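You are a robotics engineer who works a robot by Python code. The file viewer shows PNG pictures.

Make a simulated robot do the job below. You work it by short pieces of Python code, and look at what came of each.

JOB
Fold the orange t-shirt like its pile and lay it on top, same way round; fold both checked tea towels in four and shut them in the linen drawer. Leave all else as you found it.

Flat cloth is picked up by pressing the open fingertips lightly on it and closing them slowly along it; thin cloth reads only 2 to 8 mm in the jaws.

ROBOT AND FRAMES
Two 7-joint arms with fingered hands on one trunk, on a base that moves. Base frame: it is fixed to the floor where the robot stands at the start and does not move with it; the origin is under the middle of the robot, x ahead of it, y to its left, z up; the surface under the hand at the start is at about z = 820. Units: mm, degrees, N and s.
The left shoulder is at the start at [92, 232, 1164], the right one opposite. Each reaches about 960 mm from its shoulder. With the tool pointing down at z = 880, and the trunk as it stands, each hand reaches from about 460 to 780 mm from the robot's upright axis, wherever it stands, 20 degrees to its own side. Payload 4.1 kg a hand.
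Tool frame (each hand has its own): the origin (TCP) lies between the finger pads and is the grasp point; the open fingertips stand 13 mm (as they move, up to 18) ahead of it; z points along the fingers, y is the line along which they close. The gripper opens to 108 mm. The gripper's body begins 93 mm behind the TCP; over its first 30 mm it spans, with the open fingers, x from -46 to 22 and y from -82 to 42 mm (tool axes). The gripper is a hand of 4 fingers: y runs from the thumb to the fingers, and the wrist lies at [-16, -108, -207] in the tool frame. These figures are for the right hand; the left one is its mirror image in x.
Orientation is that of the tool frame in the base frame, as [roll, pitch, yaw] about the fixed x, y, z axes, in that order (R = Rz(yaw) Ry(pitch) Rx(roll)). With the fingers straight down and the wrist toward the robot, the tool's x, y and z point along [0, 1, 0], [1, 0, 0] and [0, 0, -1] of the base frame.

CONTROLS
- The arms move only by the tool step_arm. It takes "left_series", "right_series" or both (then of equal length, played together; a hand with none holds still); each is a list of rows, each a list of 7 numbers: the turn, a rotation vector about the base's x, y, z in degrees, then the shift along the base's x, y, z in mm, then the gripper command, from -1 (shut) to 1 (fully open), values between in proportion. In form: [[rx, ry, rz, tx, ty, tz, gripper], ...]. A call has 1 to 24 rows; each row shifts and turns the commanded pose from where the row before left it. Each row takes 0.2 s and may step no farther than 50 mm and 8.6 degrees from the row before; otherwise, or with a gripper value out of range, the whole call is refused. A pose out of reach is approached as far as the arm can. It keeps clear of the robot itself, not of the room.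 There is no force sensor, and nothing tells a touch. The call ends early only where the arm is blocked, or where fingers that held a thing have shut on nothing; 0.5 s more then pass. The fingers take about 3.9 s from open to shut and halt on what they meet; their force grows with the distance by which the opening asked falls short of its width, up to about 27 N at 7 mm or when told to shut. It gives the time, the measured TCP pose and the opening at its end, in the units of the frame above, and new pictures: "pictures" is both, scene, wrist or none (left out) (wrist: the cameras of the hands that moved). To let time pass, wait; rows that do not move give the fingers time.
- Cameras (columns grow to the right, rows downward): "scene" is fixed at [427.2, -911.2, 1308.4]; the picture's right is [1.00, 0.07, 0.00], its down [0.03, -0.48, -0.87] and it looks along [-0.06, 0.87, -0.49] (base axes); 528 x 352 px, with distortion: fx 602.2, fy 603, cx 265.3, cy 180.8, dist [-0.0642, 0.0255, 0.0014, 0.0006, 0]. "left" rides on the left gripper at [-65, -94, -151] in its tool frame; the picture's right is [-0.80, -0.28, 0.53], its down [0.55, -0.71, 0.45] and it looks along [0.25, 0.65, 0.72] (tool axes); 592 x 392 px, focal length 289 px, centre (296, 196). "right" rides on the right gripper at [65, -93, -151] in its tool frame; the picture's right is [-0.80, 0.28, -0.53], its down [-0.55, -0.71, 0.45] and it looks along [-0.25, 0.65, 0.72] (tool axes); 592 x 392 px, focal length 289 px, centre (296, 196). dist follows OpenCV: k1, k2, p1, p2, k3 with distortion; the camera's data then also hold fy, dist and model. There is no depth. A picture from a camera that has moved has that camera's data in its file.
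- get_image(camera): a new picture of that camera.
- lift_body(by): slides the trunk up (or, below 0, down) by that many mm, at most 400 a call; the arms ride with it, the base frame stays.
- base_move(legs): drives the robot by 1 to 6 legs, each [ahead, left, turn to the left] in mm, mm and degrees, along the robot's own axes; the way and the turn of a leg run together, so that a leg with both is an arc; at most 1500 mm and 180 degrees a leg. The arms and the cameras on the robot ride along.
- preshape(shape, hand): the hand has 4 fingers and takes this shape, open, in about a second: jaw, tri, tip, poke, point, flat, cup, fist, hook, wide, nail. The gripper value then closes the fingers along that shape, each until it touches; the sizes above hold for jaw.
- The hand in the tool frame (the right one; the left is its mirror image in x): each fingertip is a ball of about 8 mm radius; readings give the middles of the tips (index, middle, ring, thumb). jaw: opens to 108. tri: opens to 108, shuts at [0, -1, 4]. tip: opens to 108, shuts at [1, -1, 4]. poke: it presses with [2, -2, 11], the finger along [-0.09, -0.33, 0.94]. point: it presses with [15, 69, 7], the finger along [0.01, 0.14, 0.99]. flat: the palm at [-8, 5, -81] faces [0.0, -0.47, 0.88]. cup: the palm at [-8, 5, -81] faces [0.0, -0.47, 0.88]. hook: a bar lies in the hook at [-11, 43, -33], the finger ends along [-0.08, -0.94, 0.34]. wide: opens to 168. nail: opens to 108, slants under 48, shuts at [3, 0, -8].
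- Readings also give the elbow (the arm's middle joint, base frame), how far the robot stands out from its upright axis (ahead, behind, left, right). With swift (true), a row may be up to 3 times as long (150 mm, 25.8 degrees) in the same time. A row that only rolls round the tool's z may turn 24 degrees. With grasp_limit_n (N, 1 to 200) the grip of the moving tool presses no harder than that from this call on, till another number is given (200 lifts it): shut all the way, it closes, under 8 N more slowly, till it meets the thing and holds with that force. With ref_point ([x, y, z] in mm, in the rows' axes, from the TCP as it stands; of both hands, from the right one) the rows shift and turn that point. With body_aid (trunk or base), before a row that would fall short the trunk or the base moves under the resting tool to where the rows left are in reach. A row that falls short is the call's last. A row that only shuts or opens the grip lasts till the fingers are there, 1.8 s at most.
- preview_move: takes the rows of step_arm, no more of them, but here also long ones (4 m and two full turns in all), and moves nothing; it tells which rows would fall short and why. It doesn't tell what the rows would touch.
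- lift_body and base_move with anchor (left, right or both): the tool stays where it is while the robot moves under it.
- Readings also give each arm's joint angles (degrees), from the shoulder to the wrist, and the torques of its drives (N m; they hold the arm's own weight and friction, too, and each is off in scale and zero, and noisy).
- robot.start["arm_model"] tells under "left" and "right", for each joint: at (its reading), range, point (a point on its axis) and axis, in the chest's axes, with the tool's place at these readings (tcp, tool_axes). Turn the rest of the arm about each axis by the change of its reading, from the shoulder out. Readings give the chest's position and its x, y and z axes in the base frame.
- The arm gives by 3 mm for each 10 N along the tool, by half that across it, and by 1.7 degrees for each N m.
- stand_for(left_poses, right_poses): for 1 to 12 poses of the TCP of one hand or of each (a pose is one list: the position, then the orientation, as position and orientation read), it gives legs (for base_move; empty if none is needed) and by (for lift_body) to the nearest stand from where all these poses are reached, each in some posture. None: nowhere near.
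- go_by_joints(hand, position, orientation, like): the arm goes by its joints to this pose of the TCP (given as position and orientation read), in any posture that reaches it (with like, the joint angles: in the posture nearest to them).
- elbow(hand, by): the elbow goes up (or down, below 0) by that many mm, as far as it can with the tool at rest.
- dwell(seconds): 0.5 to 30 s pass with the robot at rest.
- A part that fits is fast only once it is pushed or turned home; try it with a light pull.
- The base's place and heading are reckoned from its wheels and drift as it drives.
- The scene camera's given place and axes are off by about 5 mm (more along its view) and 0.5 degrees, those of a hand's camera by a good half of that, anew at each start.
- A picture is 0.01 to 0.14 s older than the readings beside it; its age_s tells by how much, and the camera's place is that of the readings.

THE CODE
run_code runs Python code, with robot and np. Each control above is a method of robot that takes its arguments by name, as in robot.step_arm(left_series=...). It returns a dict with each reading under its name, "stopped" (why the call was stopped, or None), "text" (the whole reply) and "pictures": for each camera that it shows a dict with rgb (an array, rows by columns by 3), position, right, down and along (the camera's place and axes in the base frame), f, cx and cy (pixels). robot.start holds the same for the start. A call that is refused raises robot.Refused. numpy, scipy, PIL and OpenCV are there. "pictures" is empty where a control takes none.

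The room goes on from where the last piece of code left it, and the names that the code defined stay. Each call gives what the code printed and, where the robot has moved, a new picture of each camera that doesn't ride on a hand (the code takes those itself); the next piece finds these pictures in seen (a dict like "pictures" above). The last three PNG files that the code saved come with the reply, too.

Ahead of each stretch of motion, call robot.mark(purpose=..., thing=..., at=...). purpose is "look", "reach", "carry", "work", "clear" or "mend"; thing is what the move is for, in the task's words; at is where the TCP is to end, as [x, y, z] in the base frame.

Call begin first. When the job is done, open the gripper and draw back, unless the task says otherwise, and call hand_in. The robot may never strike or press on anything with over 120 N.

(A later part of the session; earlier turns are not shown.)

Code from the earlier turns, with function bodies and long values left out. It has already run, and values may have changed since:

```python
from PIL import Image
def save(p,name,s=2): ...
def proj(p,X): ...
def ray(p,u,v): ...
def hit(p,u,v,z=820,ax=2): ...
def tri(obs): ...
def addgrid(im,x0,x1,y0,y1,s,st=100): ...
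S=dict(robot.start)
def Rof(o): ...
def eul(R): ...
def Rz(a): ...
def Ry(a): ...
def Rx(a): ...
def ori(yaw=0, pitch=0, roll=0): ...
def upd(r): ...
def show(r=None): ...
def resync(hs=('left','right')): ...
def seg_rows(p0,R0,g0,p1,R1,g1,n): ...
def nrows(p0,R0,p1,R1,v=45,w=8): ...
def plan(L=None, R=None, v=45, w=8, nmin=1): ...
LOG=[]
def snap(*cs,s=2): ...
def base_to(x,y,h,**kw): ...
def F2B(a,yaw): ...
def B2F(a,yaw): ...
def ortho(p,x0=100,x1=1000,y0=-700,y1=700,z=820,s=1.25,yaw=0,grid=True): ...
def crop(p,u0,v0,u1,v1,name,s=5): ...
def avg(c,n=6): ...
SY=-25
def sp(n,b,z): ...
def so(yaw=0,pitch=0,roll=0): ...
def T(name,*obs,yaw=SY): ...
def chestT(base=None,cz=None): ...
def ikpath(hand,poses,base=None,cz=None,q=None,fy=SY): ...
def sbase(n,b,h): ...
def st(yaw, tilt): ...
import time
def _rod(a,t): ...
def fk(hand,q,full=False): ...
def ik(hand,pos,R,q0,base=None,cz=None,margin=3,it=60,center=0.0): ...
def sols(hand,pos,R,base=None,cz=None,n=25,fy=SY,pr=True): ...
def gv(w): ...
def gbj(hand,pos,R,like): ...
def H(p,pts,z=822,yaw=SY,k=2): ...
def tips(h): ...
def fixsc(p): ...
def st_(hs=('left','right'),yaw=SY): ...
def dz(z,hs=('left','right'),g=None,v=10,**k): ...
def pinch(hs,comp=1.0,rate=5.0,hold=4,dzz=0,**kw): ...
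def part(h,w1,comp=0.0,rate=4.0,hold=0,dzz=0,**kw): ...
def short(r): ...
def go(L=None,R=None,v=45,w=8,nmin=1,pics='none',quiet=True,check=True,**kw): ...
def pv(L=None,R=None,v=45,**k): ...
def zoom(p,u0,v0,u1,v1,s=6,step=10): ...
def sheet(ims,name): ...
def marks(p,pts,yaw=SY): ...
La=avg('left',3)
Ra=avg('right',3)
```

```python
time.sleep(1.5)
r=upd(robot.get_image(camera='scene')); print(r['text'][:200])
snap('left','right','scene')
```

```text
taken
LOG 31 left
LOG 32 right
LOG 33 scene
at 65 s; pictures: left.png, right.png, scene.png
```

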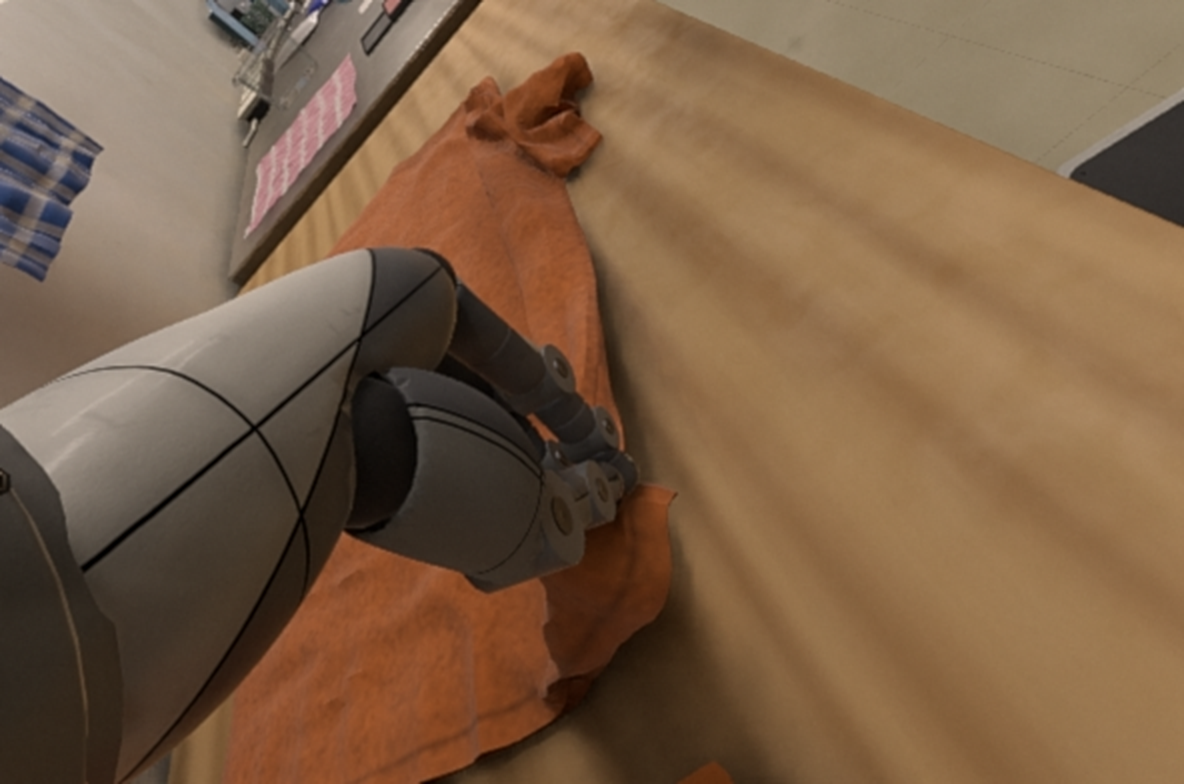

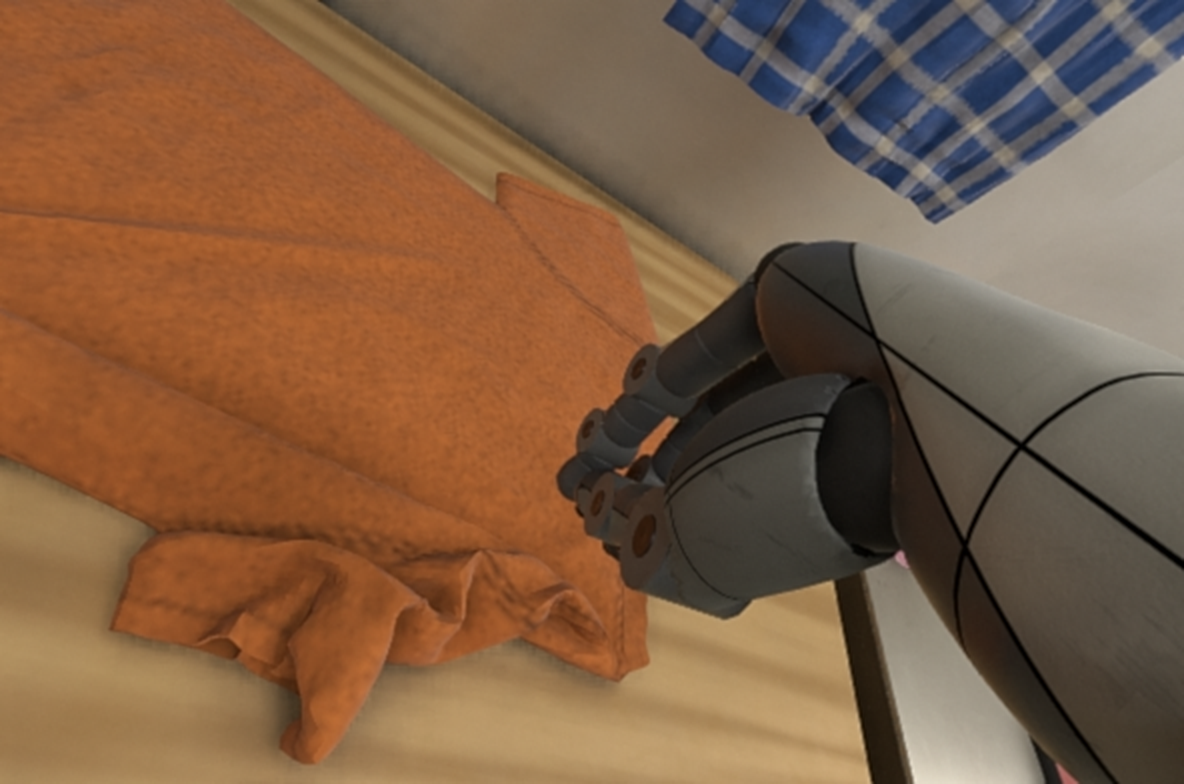

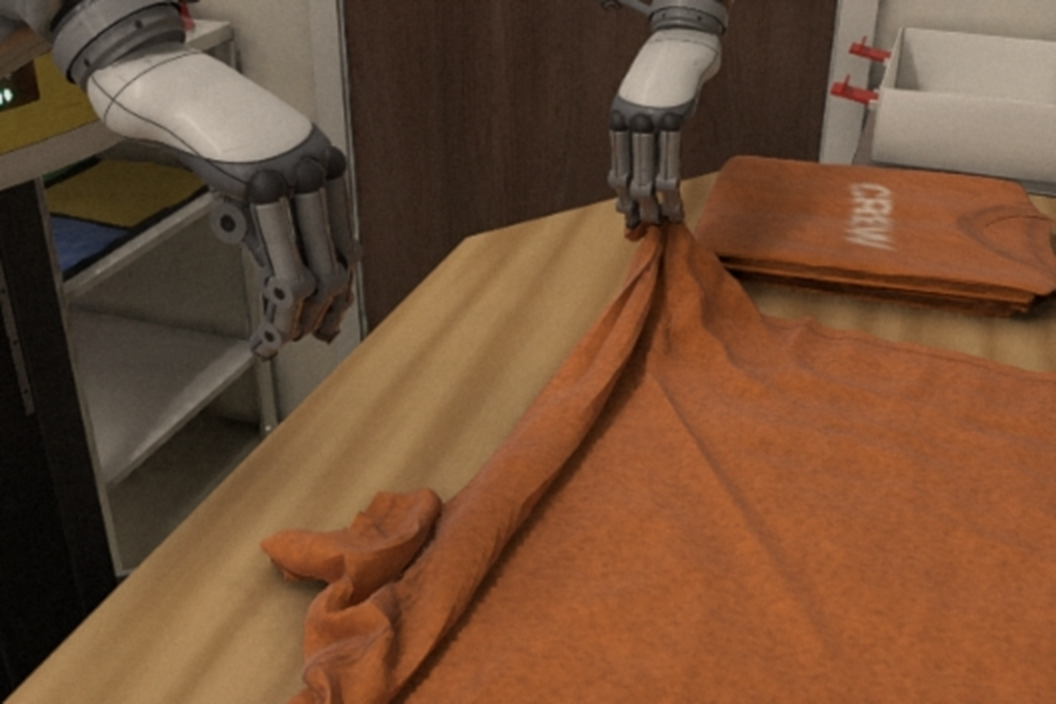

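```python
L31=avg('left',3);R32=avg('right',3);S33=fixsc(avg('scene',3))
sheet([zoom(R32,45,255,260,390,4),zoom(L31,220,15,320,100,4)],'a.png')
sheet([zoom(S33,120,235,240,352,6)],'b.png')
T('tip',(R32,153,380,1),(L31,289,27,1),(S33,131,272,1))
T('low corner',(R32,55,314,1),(L31,301,69,1))
T('armpit',(R32,79,266,1),(L31,283,89,1))
H(R32,[(110,628),(158,531),(618,682),(648,660),(0,455),(0,310),(250,420),(490,530),(497,203),(497,175),(615,214)],z=823)
```

```text
tip [ 205.8 -323.3  838. ] frame [ 323.1 -206.   838. ] [array([ 1.4, -5.2]), array([ 1.4, -1.6]), array([-0.5,  0.6])]
low corner [ 265.1 -239.3  817.1] frame [ 341.4 -104.8  817.1] [array([ 2.3, -3. ]), array([ 1.5, -0.9])]
armpit [ 308.4 -246.   818.2] frame [383.5 -92.6 818.2] [array([ 0.7, -0.9]), array([ 0.6, -0.3])]
[(338, -105), (381, -93), (422, -368), (446, -389), (381, -21), (441, 34), (456, -89), (472, -247), (790, -120), (832, -103), (926, -235)]
at 65 s; pictures: a.png, b.png
```

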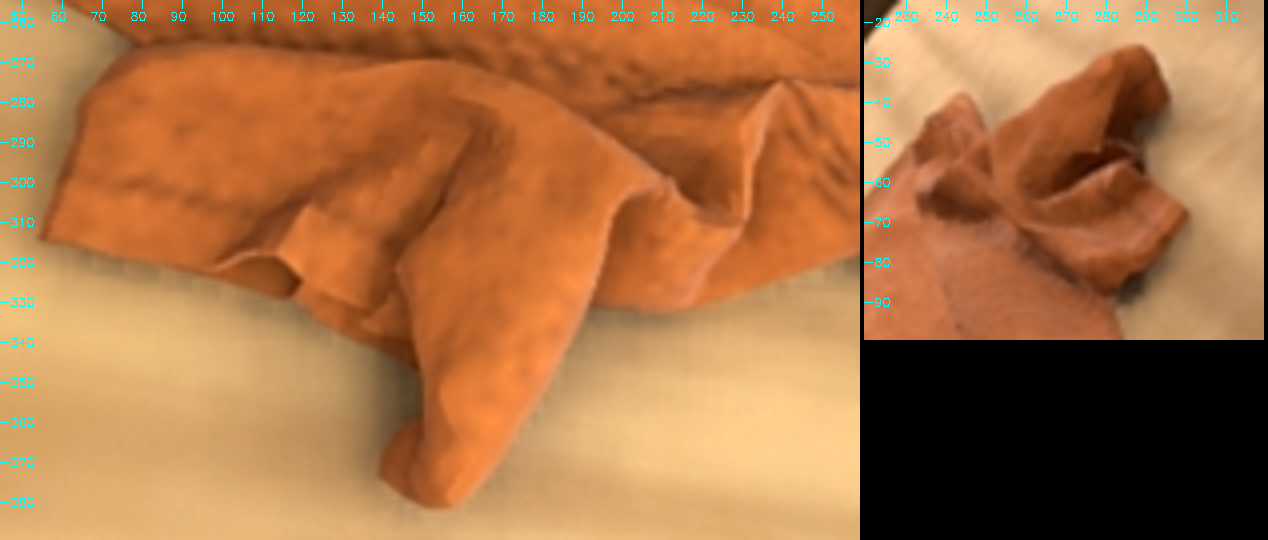

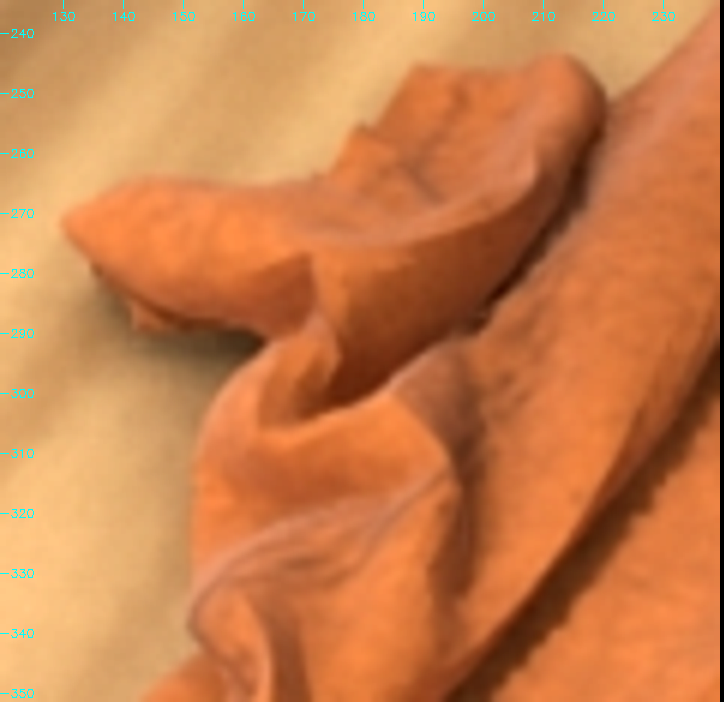

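```python
robot.mark(purpose='mend',thing='orange t-shirt',at=list(sp(328,-203,836)))
g=gv(52)
r=go(L=[(sp(325,256,885),st(-85,10),None)],R=[(sp(328,-203,885),st(0,0),g)],v=15); st_()
Ra=avg('right',2); save(marks(Ra,[(298,-203,822),(362,-194,822),(362,-213,822)]),'right.png'); snap('left')
```

```text
left t 67.4 pos [324.3 256.2 885. ] cmd z 885.0 w 0.9 tipz [870.4 877.2 881.3 879.3] tq [15.2, 13.1, 12.48, 0.94, -0.41, 0.61, -0.07]
right t 67.4 pos [ 325.2 -203.8  885.1] cmd z 885.0 w 51.5 tipz [872.6 873.3 876.8 874.4] tq [20.9, 7.43, 5.46, 2.66, -1.5, 0.06, 0.12]
LOG 34 left
at 67 s; pictures: scene, right.png, left.png
```

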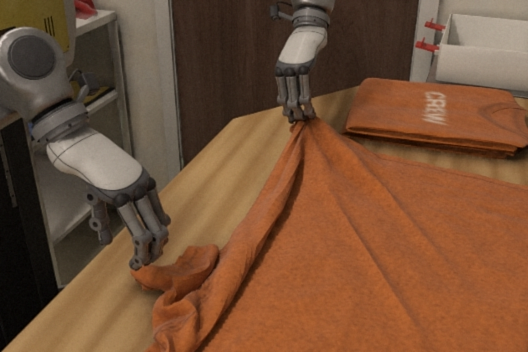

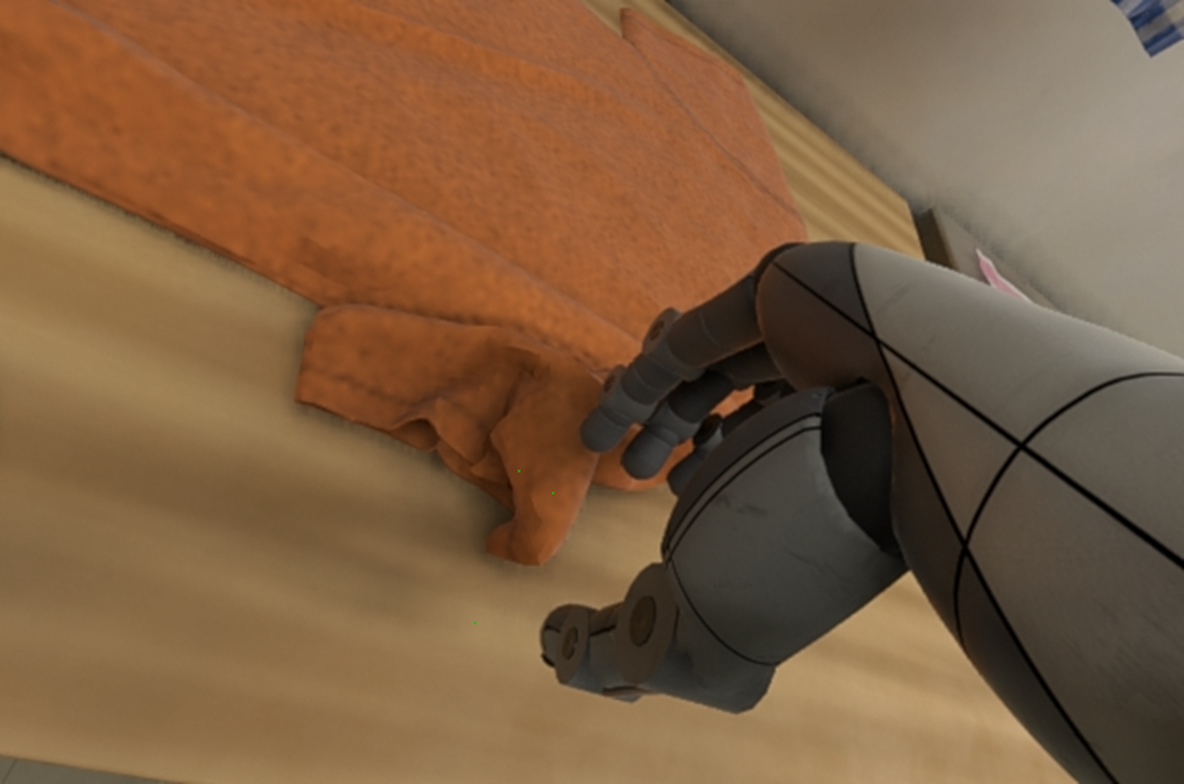

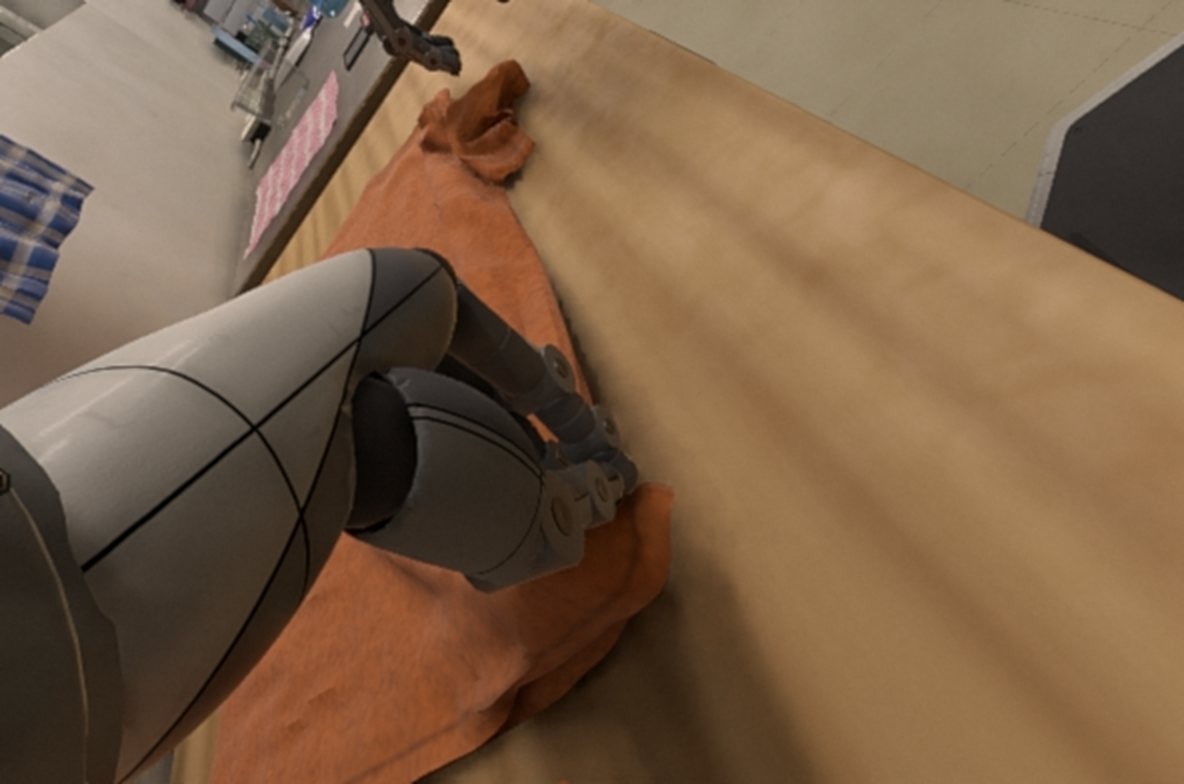

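```python
r=go(R=[(sp(323,-207,850),None,None),(sp(323,-207,835),None,None)],v=[18,8])
pinch(['right'],comp=0.4,rate=5,hold=3,grasp_limit_n=10); st_(['right']); print(S['right_fingertips'])
r=go(R=[(sp(318,-212,880),None,None)],v=15); st_(); print(S['right_fingertips'])
snap('right','left')
pv(L=[(sp(330,256,880),None,None)],R=[(sp(265,-230,975),st(0,-10),None)])
```

```text
right t 74.0 pos [ 329.6 -207.4  835.3] cmd z 835.0 w 10.6 tipz [823.8 823.7 827.1 826. ] tq [17.67, 7.75, 5.21, 3.69, -1.2, 0.18, 0.07]
[[7.1, 10.6, 3.5], [-10.0, 9.6, 3.6], [-28.2, 7.9, 0.2], [2.1, -4.8, 1.3]]
left t 76.0 pos [324.4 256.2 885. ] cmd z 885.0 w 0.9 tipz [870.4 877.2 881.3 879.4] tq [14.89, 13.61, 12.41, 0.98, -0.37, 0.74, 0.01]
right t 76.0 pos [ 316.8 -212.8  879.9] cmd z 880.0 w 6.6 tipz [867.6 867.4 872.4 870.6] tq [19.79, 6.99, 5.68, 3.59, -1.55, 0.15, 0.12]
[[8.5, 10.7, 4.3], [-8.8, 10.2, 4.5], [-28.5, 7.7, -0.4], [2.1, -4.8, 1.3]]
LOG 35 right
LOG 36 left
right hand would fall short: row 1, 2, 3 (row 1: joint 4, 6 at its end (1 is at the shoulder); short by 16.0 mm and 1.0 degrees; another posture of the arm reaches the last pose; with body_aid the robot looks for a place from which the rows are in reach)
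at 76 s; pictures: scene, right.png, left.png
```

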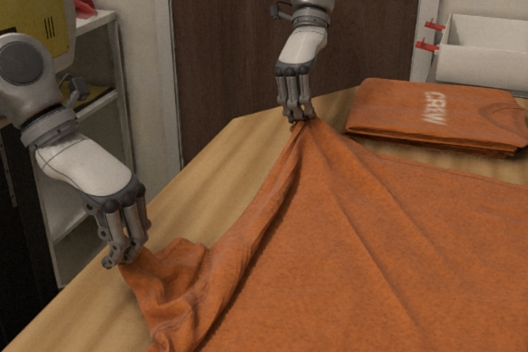

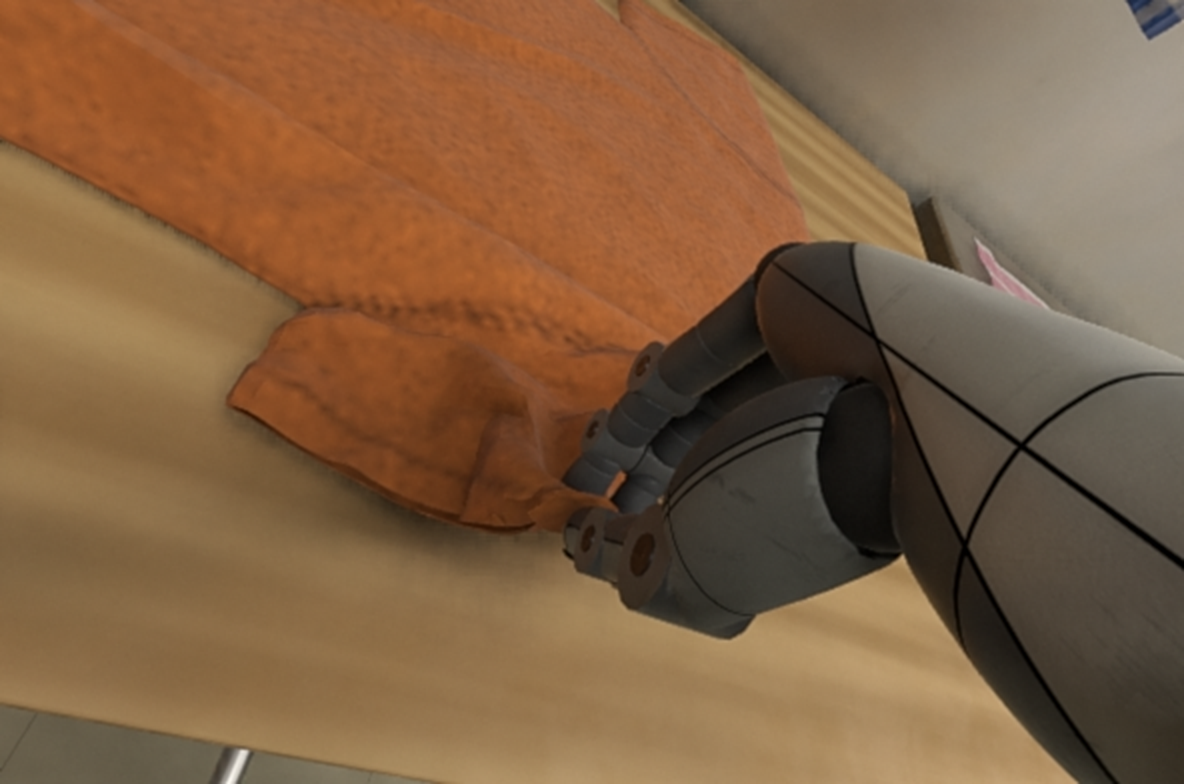

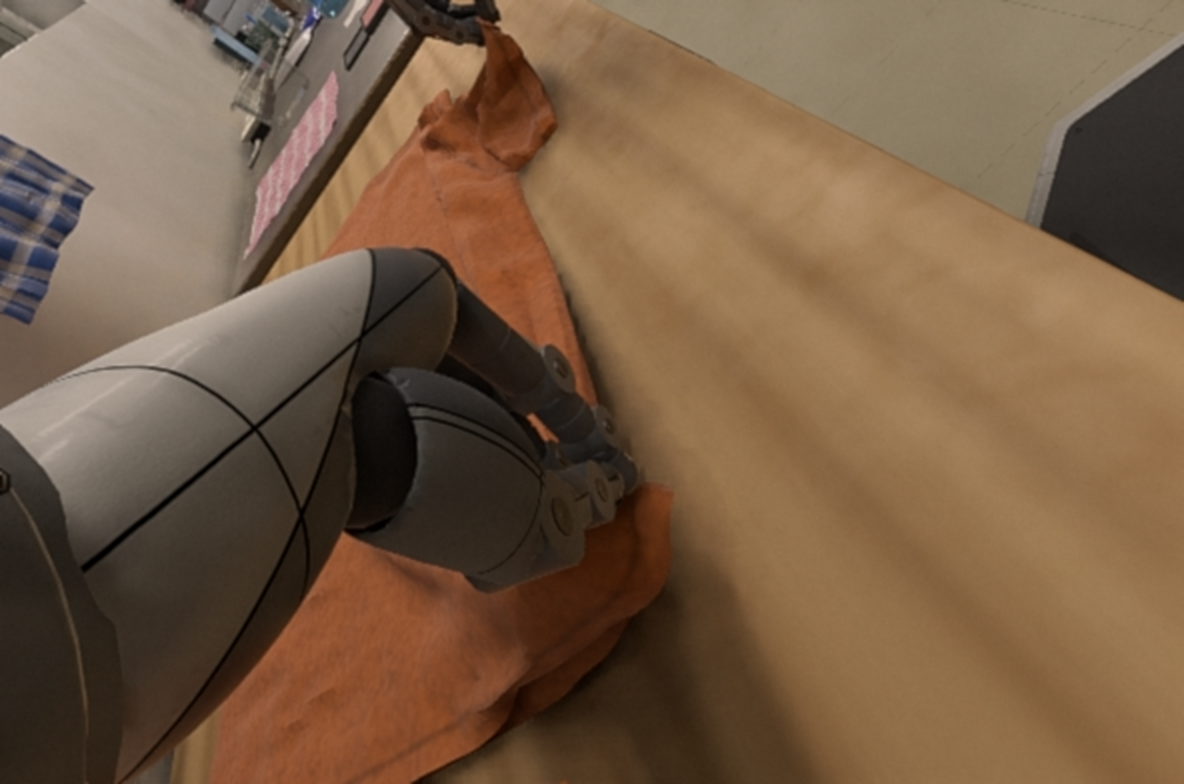

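```python
show()
for yaw,tl,n_,z_ in[(30,-10,250,950),(50,-10,250,950),(50,-20,230,930),(0,-25,250,950),(70,-15,230,930)]:
    print(yaw,tl,n_,z_,end=' '); pv(R=[(sp(n_,-240,z_),st(yaw,tl),None)],v=20)
```

```text
t 76.0 stopped: None base [-174.1, 79.7, -25.1] chest z 1140.5
  left [402.3, 95.1, 885.0] [179.2, -9.6, -20.3] w 0.9 q [50.9, 83.5, -56.8, 130.1, 98.2, -44.9, -36.2] elb [288.0, 518.0, 1154.0]
  right [197.2, -326.8, 879.9] [180.0, 0.2, 64.8] w 6.6 q [32.4, 54.7, -43.3, 144.1, 29.9, -98.8, 72.5] elb [-149.0, -503.0, 964.0]
30 -10 250 950 right hand would fall short: row 2, 3, 4, 5, 6 (row 2: joint 4, 6 at its end (1 is at the shoulder); short by 13.0 mm and 4.0 degrees; another posture of the arm reaches the last pose; with body_aid the robot looks for a place from which the rows are in reach)
50 -10 250 950 right hand would fall short: row 3, 4, 5 (row 3: joint 4, 6 at its end (1 is at the shoulder); short by 17.0 mm and 7.0 degrees; another posture of the arm reaches the last pose; with body_aid the robot looks for a place from which the rows are in reach)
50 -20 230 930 every row is in reach
0 -25 250 950 right hand would fall short: row 2, 3 (row 2: joint 4, 6 at its end (1 is at the shoulder); short by 6.0 mm and 1.0 degrees; another posture of the arm reaches the last pose; with body_aid the robot looks for a place from which the rows are in reach)
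70 -15 230 930 every row is in reach
at 76 s; pictures: scene
```

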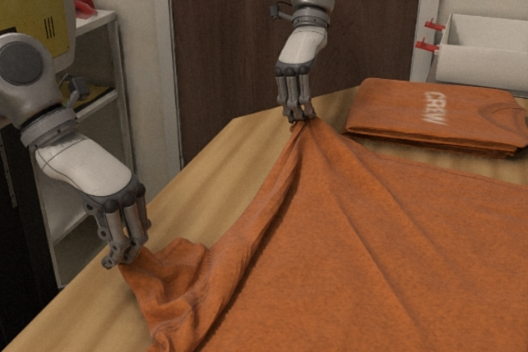

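```python
r=go(L=[(sp(322,256,870),None,None)],R=[(sp(230,-232,915),st(50,-20),None)],v=20); st_()
snap('right','left','scene')
```

```text
left t 78.0 pos [321.2 255.4 870.1] cmd z 870.0 w 0.9 tipz [855.5 862.3 866.4 864.5] tq [15.28, 13.66, 12.31, 1.46, -0.48, 0.75, -0.06]
right t 78.0 pos [ 228.9 -232.9  914.4] cmd z 915.0 w 5.7 tipz [902.2 898.6 897.9 906.8] tq [18.17, 8.55, 4.88, 2.44, -0.51, 0.33, 0.1]
LOG 37 right
LOG 38 left
LOG 39 scene
at 78 s; pictures: scene, right.png, left.png, scene.png
```

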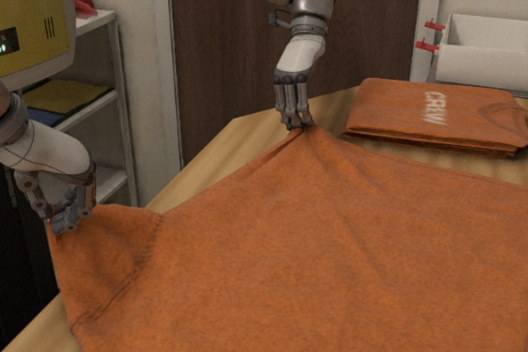

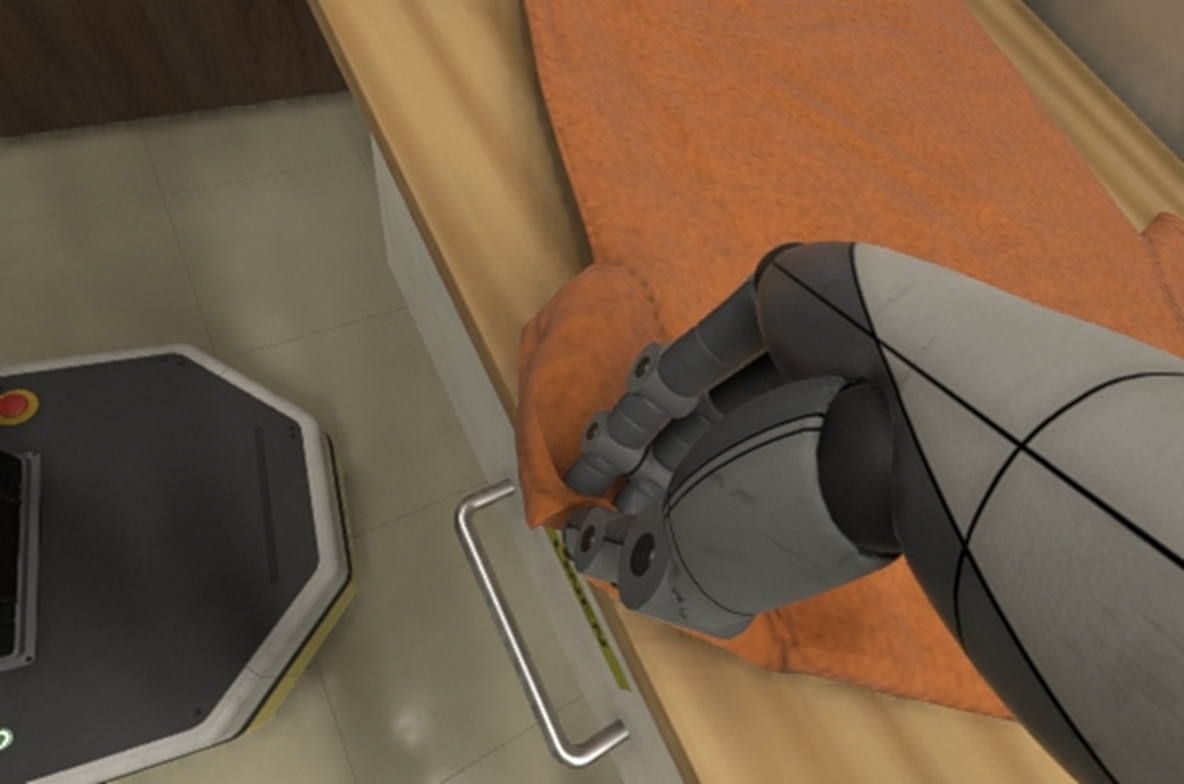

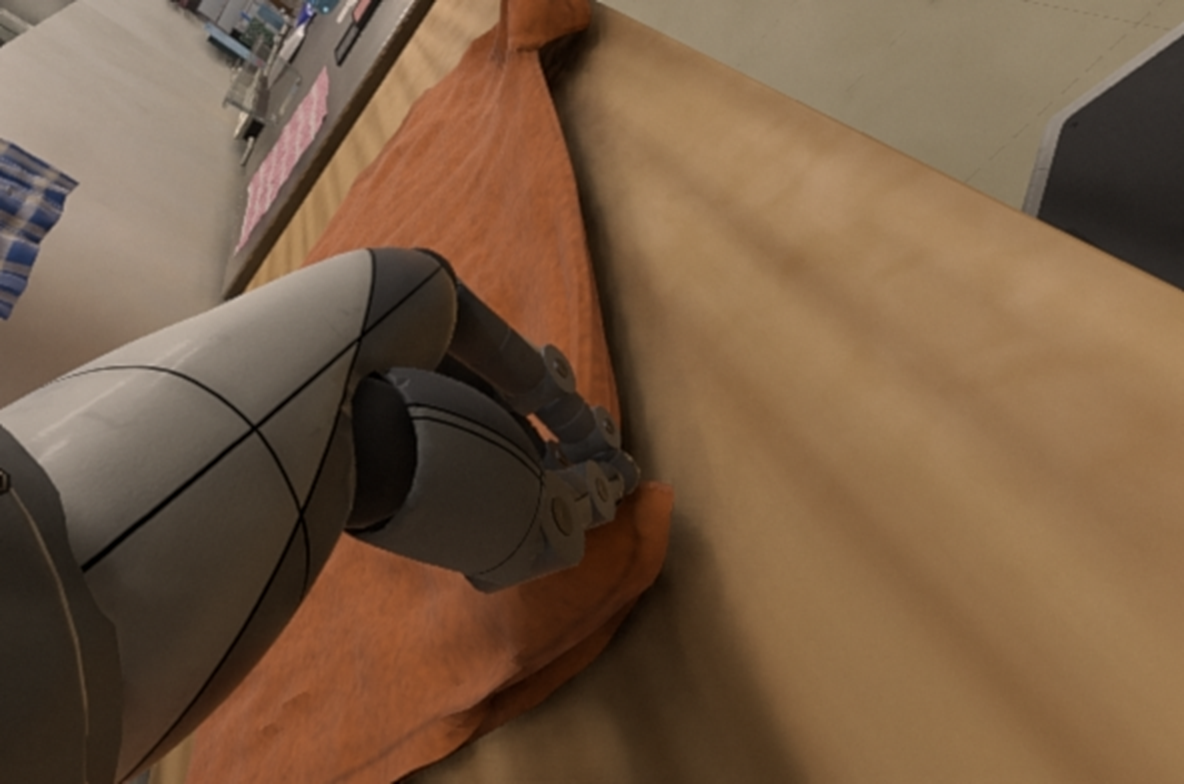

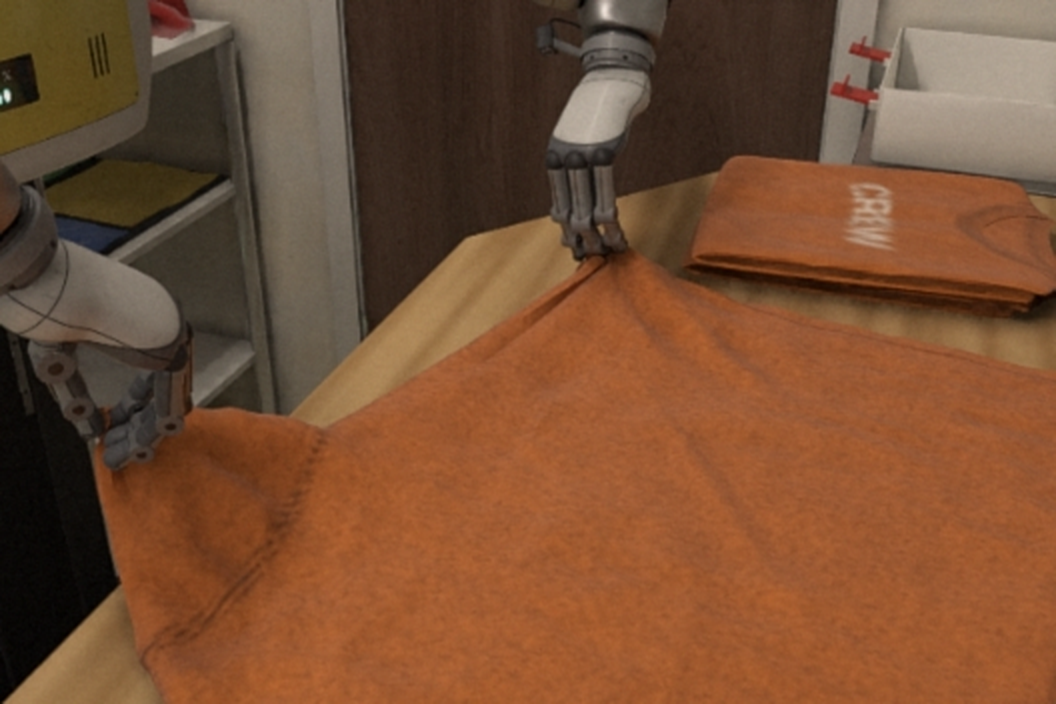

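```python
R37=LOG[37][1]
H(R37,[(1143,232),(1160,213),(975,5),(780,670),(1010,718)],z=822)
Lw=[(sp(350,256,895),st(-85,0),None),(sp(392,256,905),st(-85,-8),None),(sp(440,256,888),st(-85,-18),None),(sp(466,256,856),st(-85,-25),None)]
Rw=[(sp(310,-236,975),st(40,-12),None),(sp(405,-240,990),st(25,-5),None),(sp(520,-244,935),st(10,-5),None),(sp(585,-246,860),st(5,-8),None)]
pv(L=Lw,R=Rw,v=25)
```

```text
[(807, -111), (849, -94), (818, 184), (324, -313), (435, -371)]
every row is in reach
at 78 s; pictures: scene
```

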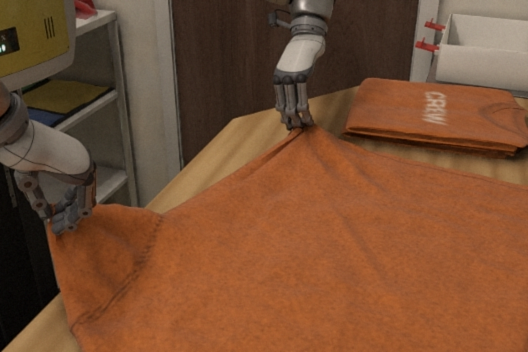

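```python
robot.mark(purpose='work',thing='orange t-shirt',at=list(sp(585,-246,850)))
r=go(L=Lw,R=Rw,v=25); st_()
snap('right','left','scene')
```

```text
left t 82.6 pos [465.7 256.2 856.3] cmd z 856.0 w 0.9 tipz [846.9 842.  836.8 852.2] tq [26.72, 11.8, 10.7, 2.03, 0.21, 0.23, -0.07]
right t 82.6 pos [ 583.9 -246.3  858.4] cmd z 860.0 w 5.5 tipz [844.7 846.  849.2 849.8] tq [33.32, 8.33, 6.02, 4.01, -1.45, 0.36, 0.17]
LOG 40 right
LOG 41 left
LOG 42 scene
at 83 s; pictures: scene, right.png, left.png, scene.png
```

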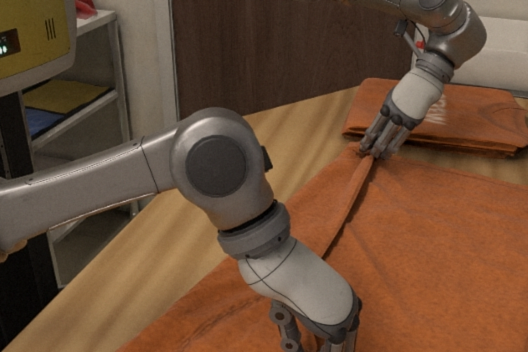

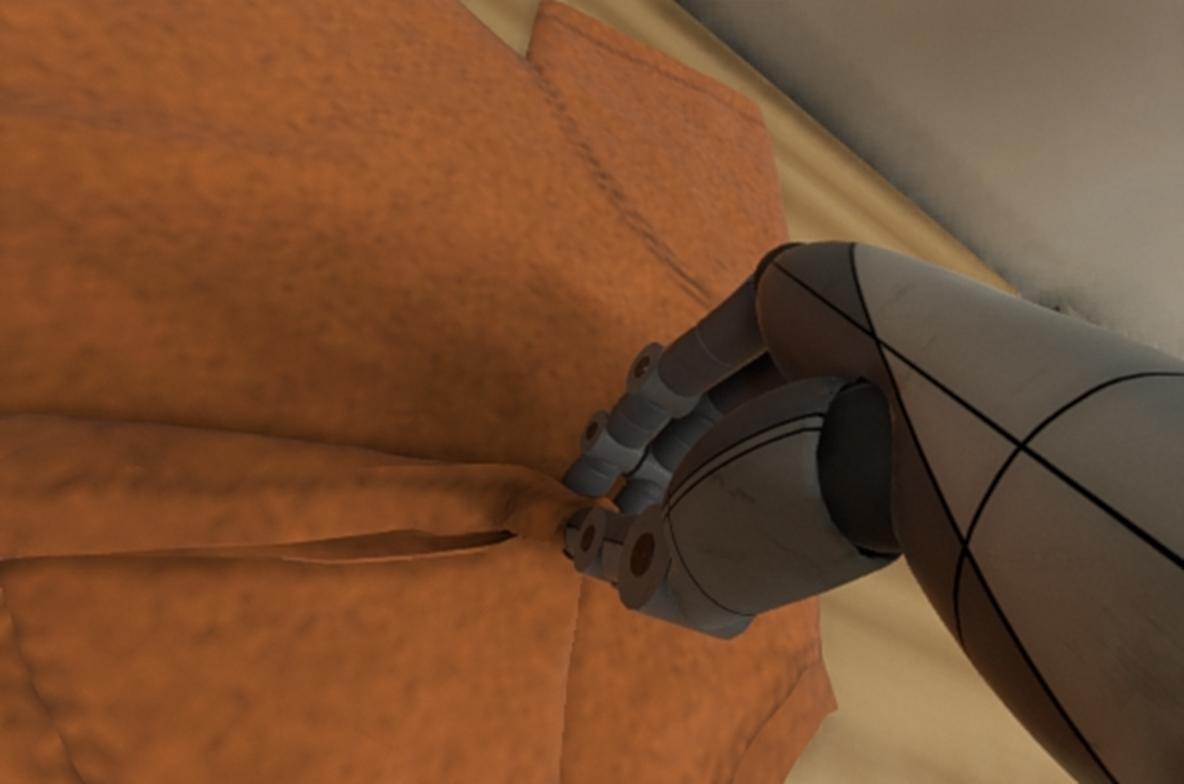

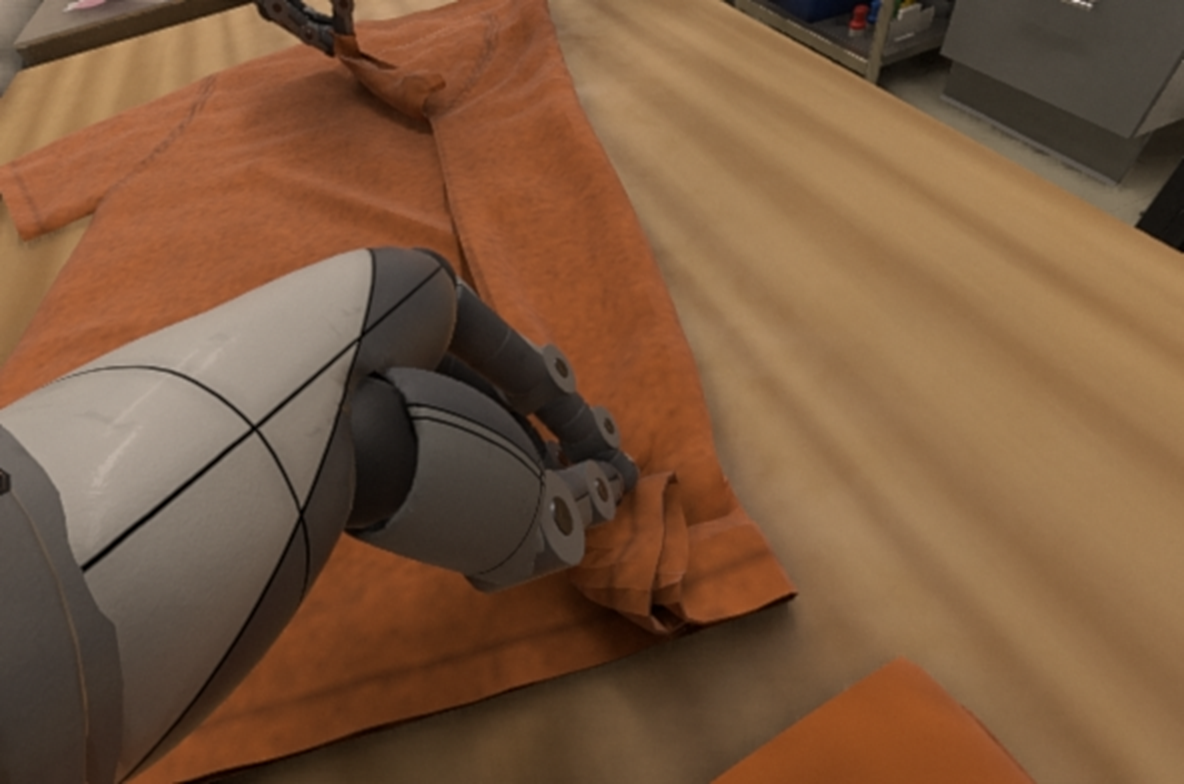

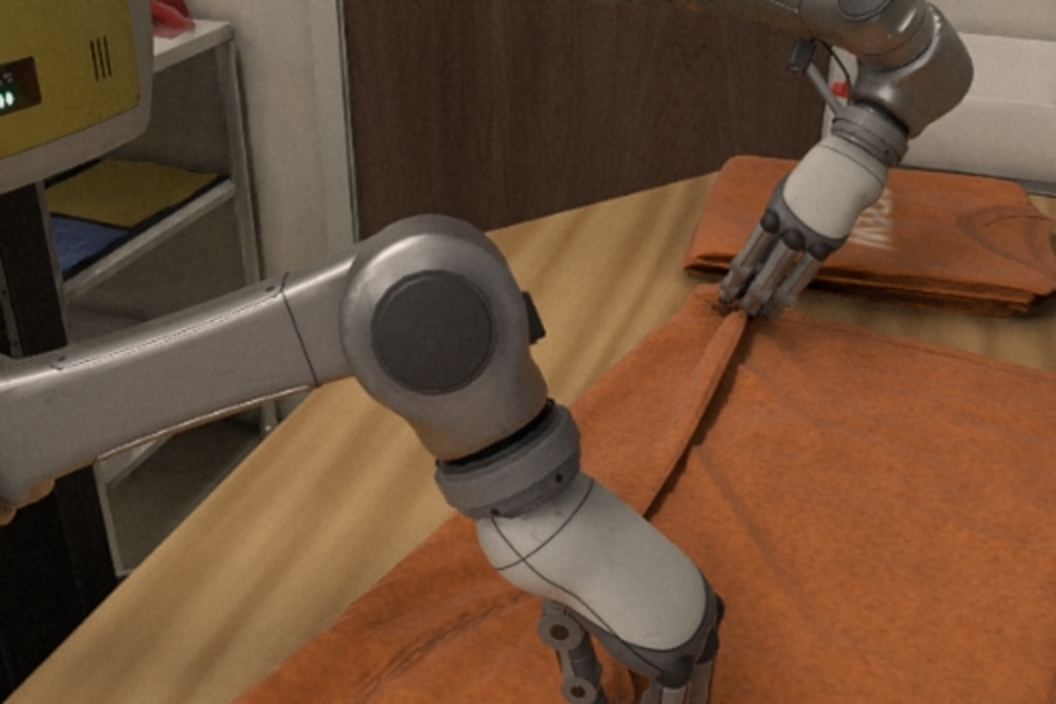

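```python
R40=LOG[40][1];L41=LOG[41][1];S42=fixsc(LOG[42][1])
H(L41,[(797,595),(735,495),(690,350),(640,225),(585,110),(548,5),(97,212),(20,238),(0,375),(160,783)],z=823)
H(S42,[(700,285),(650,335),(590,380),(450,520),(350,605),(235,700)],z=823)
H(R40,[(527,57),(543,0),(757,103),(836,708),(462,3),(788,225)],z=822)
T('armpit',(L41,97,212,2),(R40,527,57,2))
a=ortho(L41,350,950,-450,350,z=823,s=0.9,yaw=SY);b=ortho(R40,350,950,-450,350,z=823,s=0.9,yaw=SY)
Image.fromarray(np.vstack([a,b])).save('a.png')
```

```text
[(410, 288), (416, 248), (408, 173), (405, 74), (406, -72), (396, -292), (771, -99), (823, -88), (773, 64), (624, 292)]
[(406, 308), (407, 195), (397, 102), (401, -109), (394, -210), (387, -305)]
[(788, -113), (837, -94), (927, -231), (596, -403), (785, -73), (843, -290)]
armpit [ 662.1 -434.1  819.9] frame [ 783.5 -113.6  819.9] [array([-3.7, -1.6]), array([-2.5,  3.9])]
at 83 s; pictures: a.png
```

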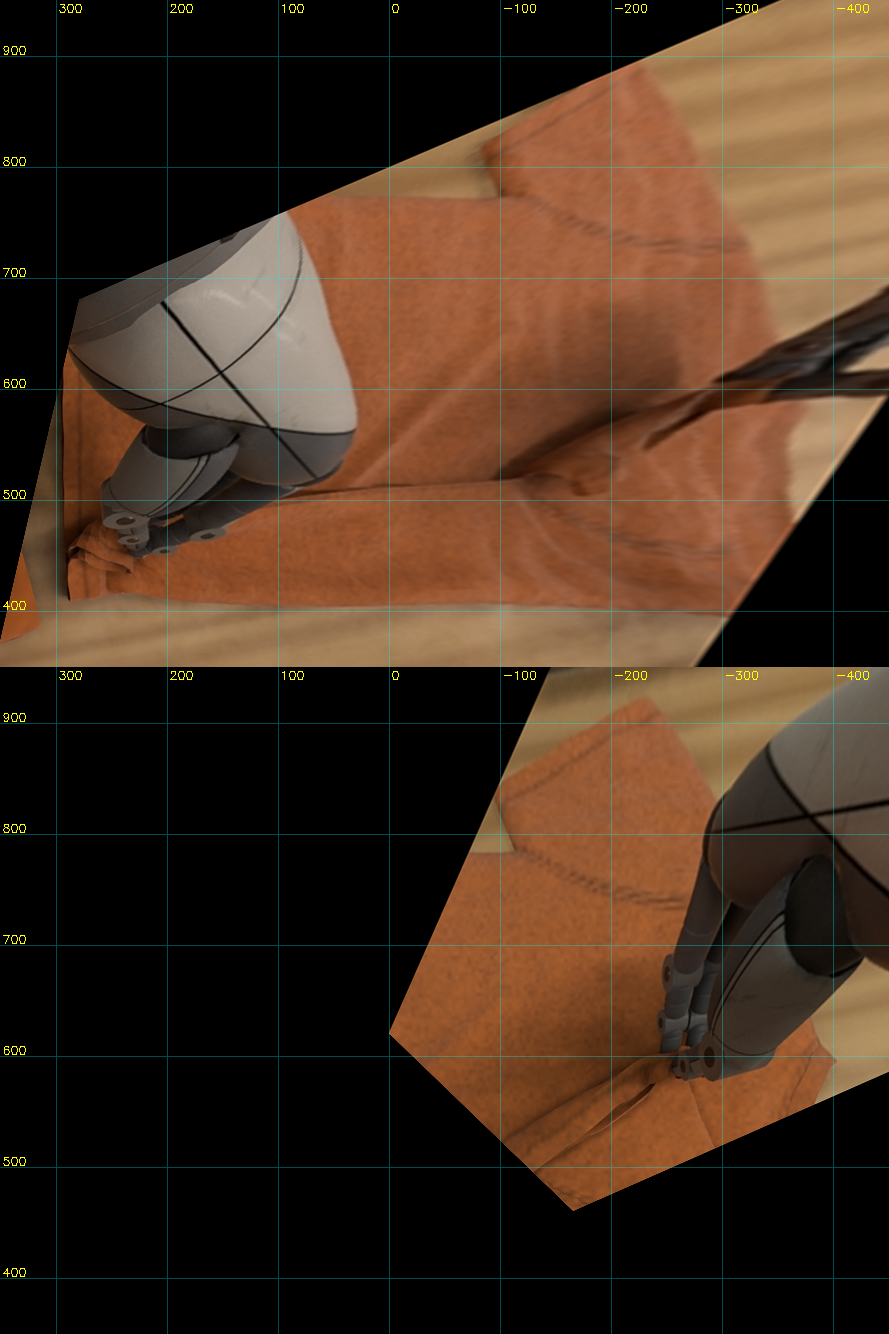

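```python
r=go(L=[(sp(467,258,848),None,None)],R=[(sp(590,-246,845),None,None)],v=10)
robot.mark(purpose='clear',thing='orange t-shirt',at=list(sp(620,-240,950)))
g=gv(40)
r=go(L=[(sp(467,262,848),None,g)],R=[(sp(600,-246,846),None,g)],nmin=7); st_()
r=go(L=[(sp(472,268,870),st(-85,-18),g),(sp(480,262,945),st(-50,0),g)],R=[(sp(640,-244,848),st(5,0),g),(sp(620,-235,950),st(5,10),g)],v=[15,30]); st_()
snap('right','left','scene')
```

```text
left t 85.9 pos [466.6 261.8 847.9] cmd z 848.0 w 39.8 tipz [838.3 830.7 827.  837.1] tq [27.9, 11.86, 10.49, 1.91, 0.31, 0.16, -0.07]
right t 85.9 pos [ 598.9 -246.4  844.1] cmd z 846.0 w 37.2 tipz [827.9 827.8 831.5 837.3] tq [33.85, 8.19, 6.03, 4.99, -1.31, 0.35, 0.12]
left t 88.0 pos [478.8 262.3 945.6] cmd z 945.0 w 39.8 tipz [932.5 933.  937.4 934.2] tq [21.38, 10.62, 13.94, 0.31, -0.61, 0.88, -0.07]
right t 88.0 pos [ 618.  -235.3  948.6] cmd z 950.0 w 37.2 tipz [940.8 941.3 945.5 933. ] tq [34.41, 7.26, 6.04, 4.46, -1.32, 0.51, 0.1]
LOG 43 right
LOG 44 left
LOG 45 scene
at 88 s; pictures: scene, right.png, left.png, scene.png
```

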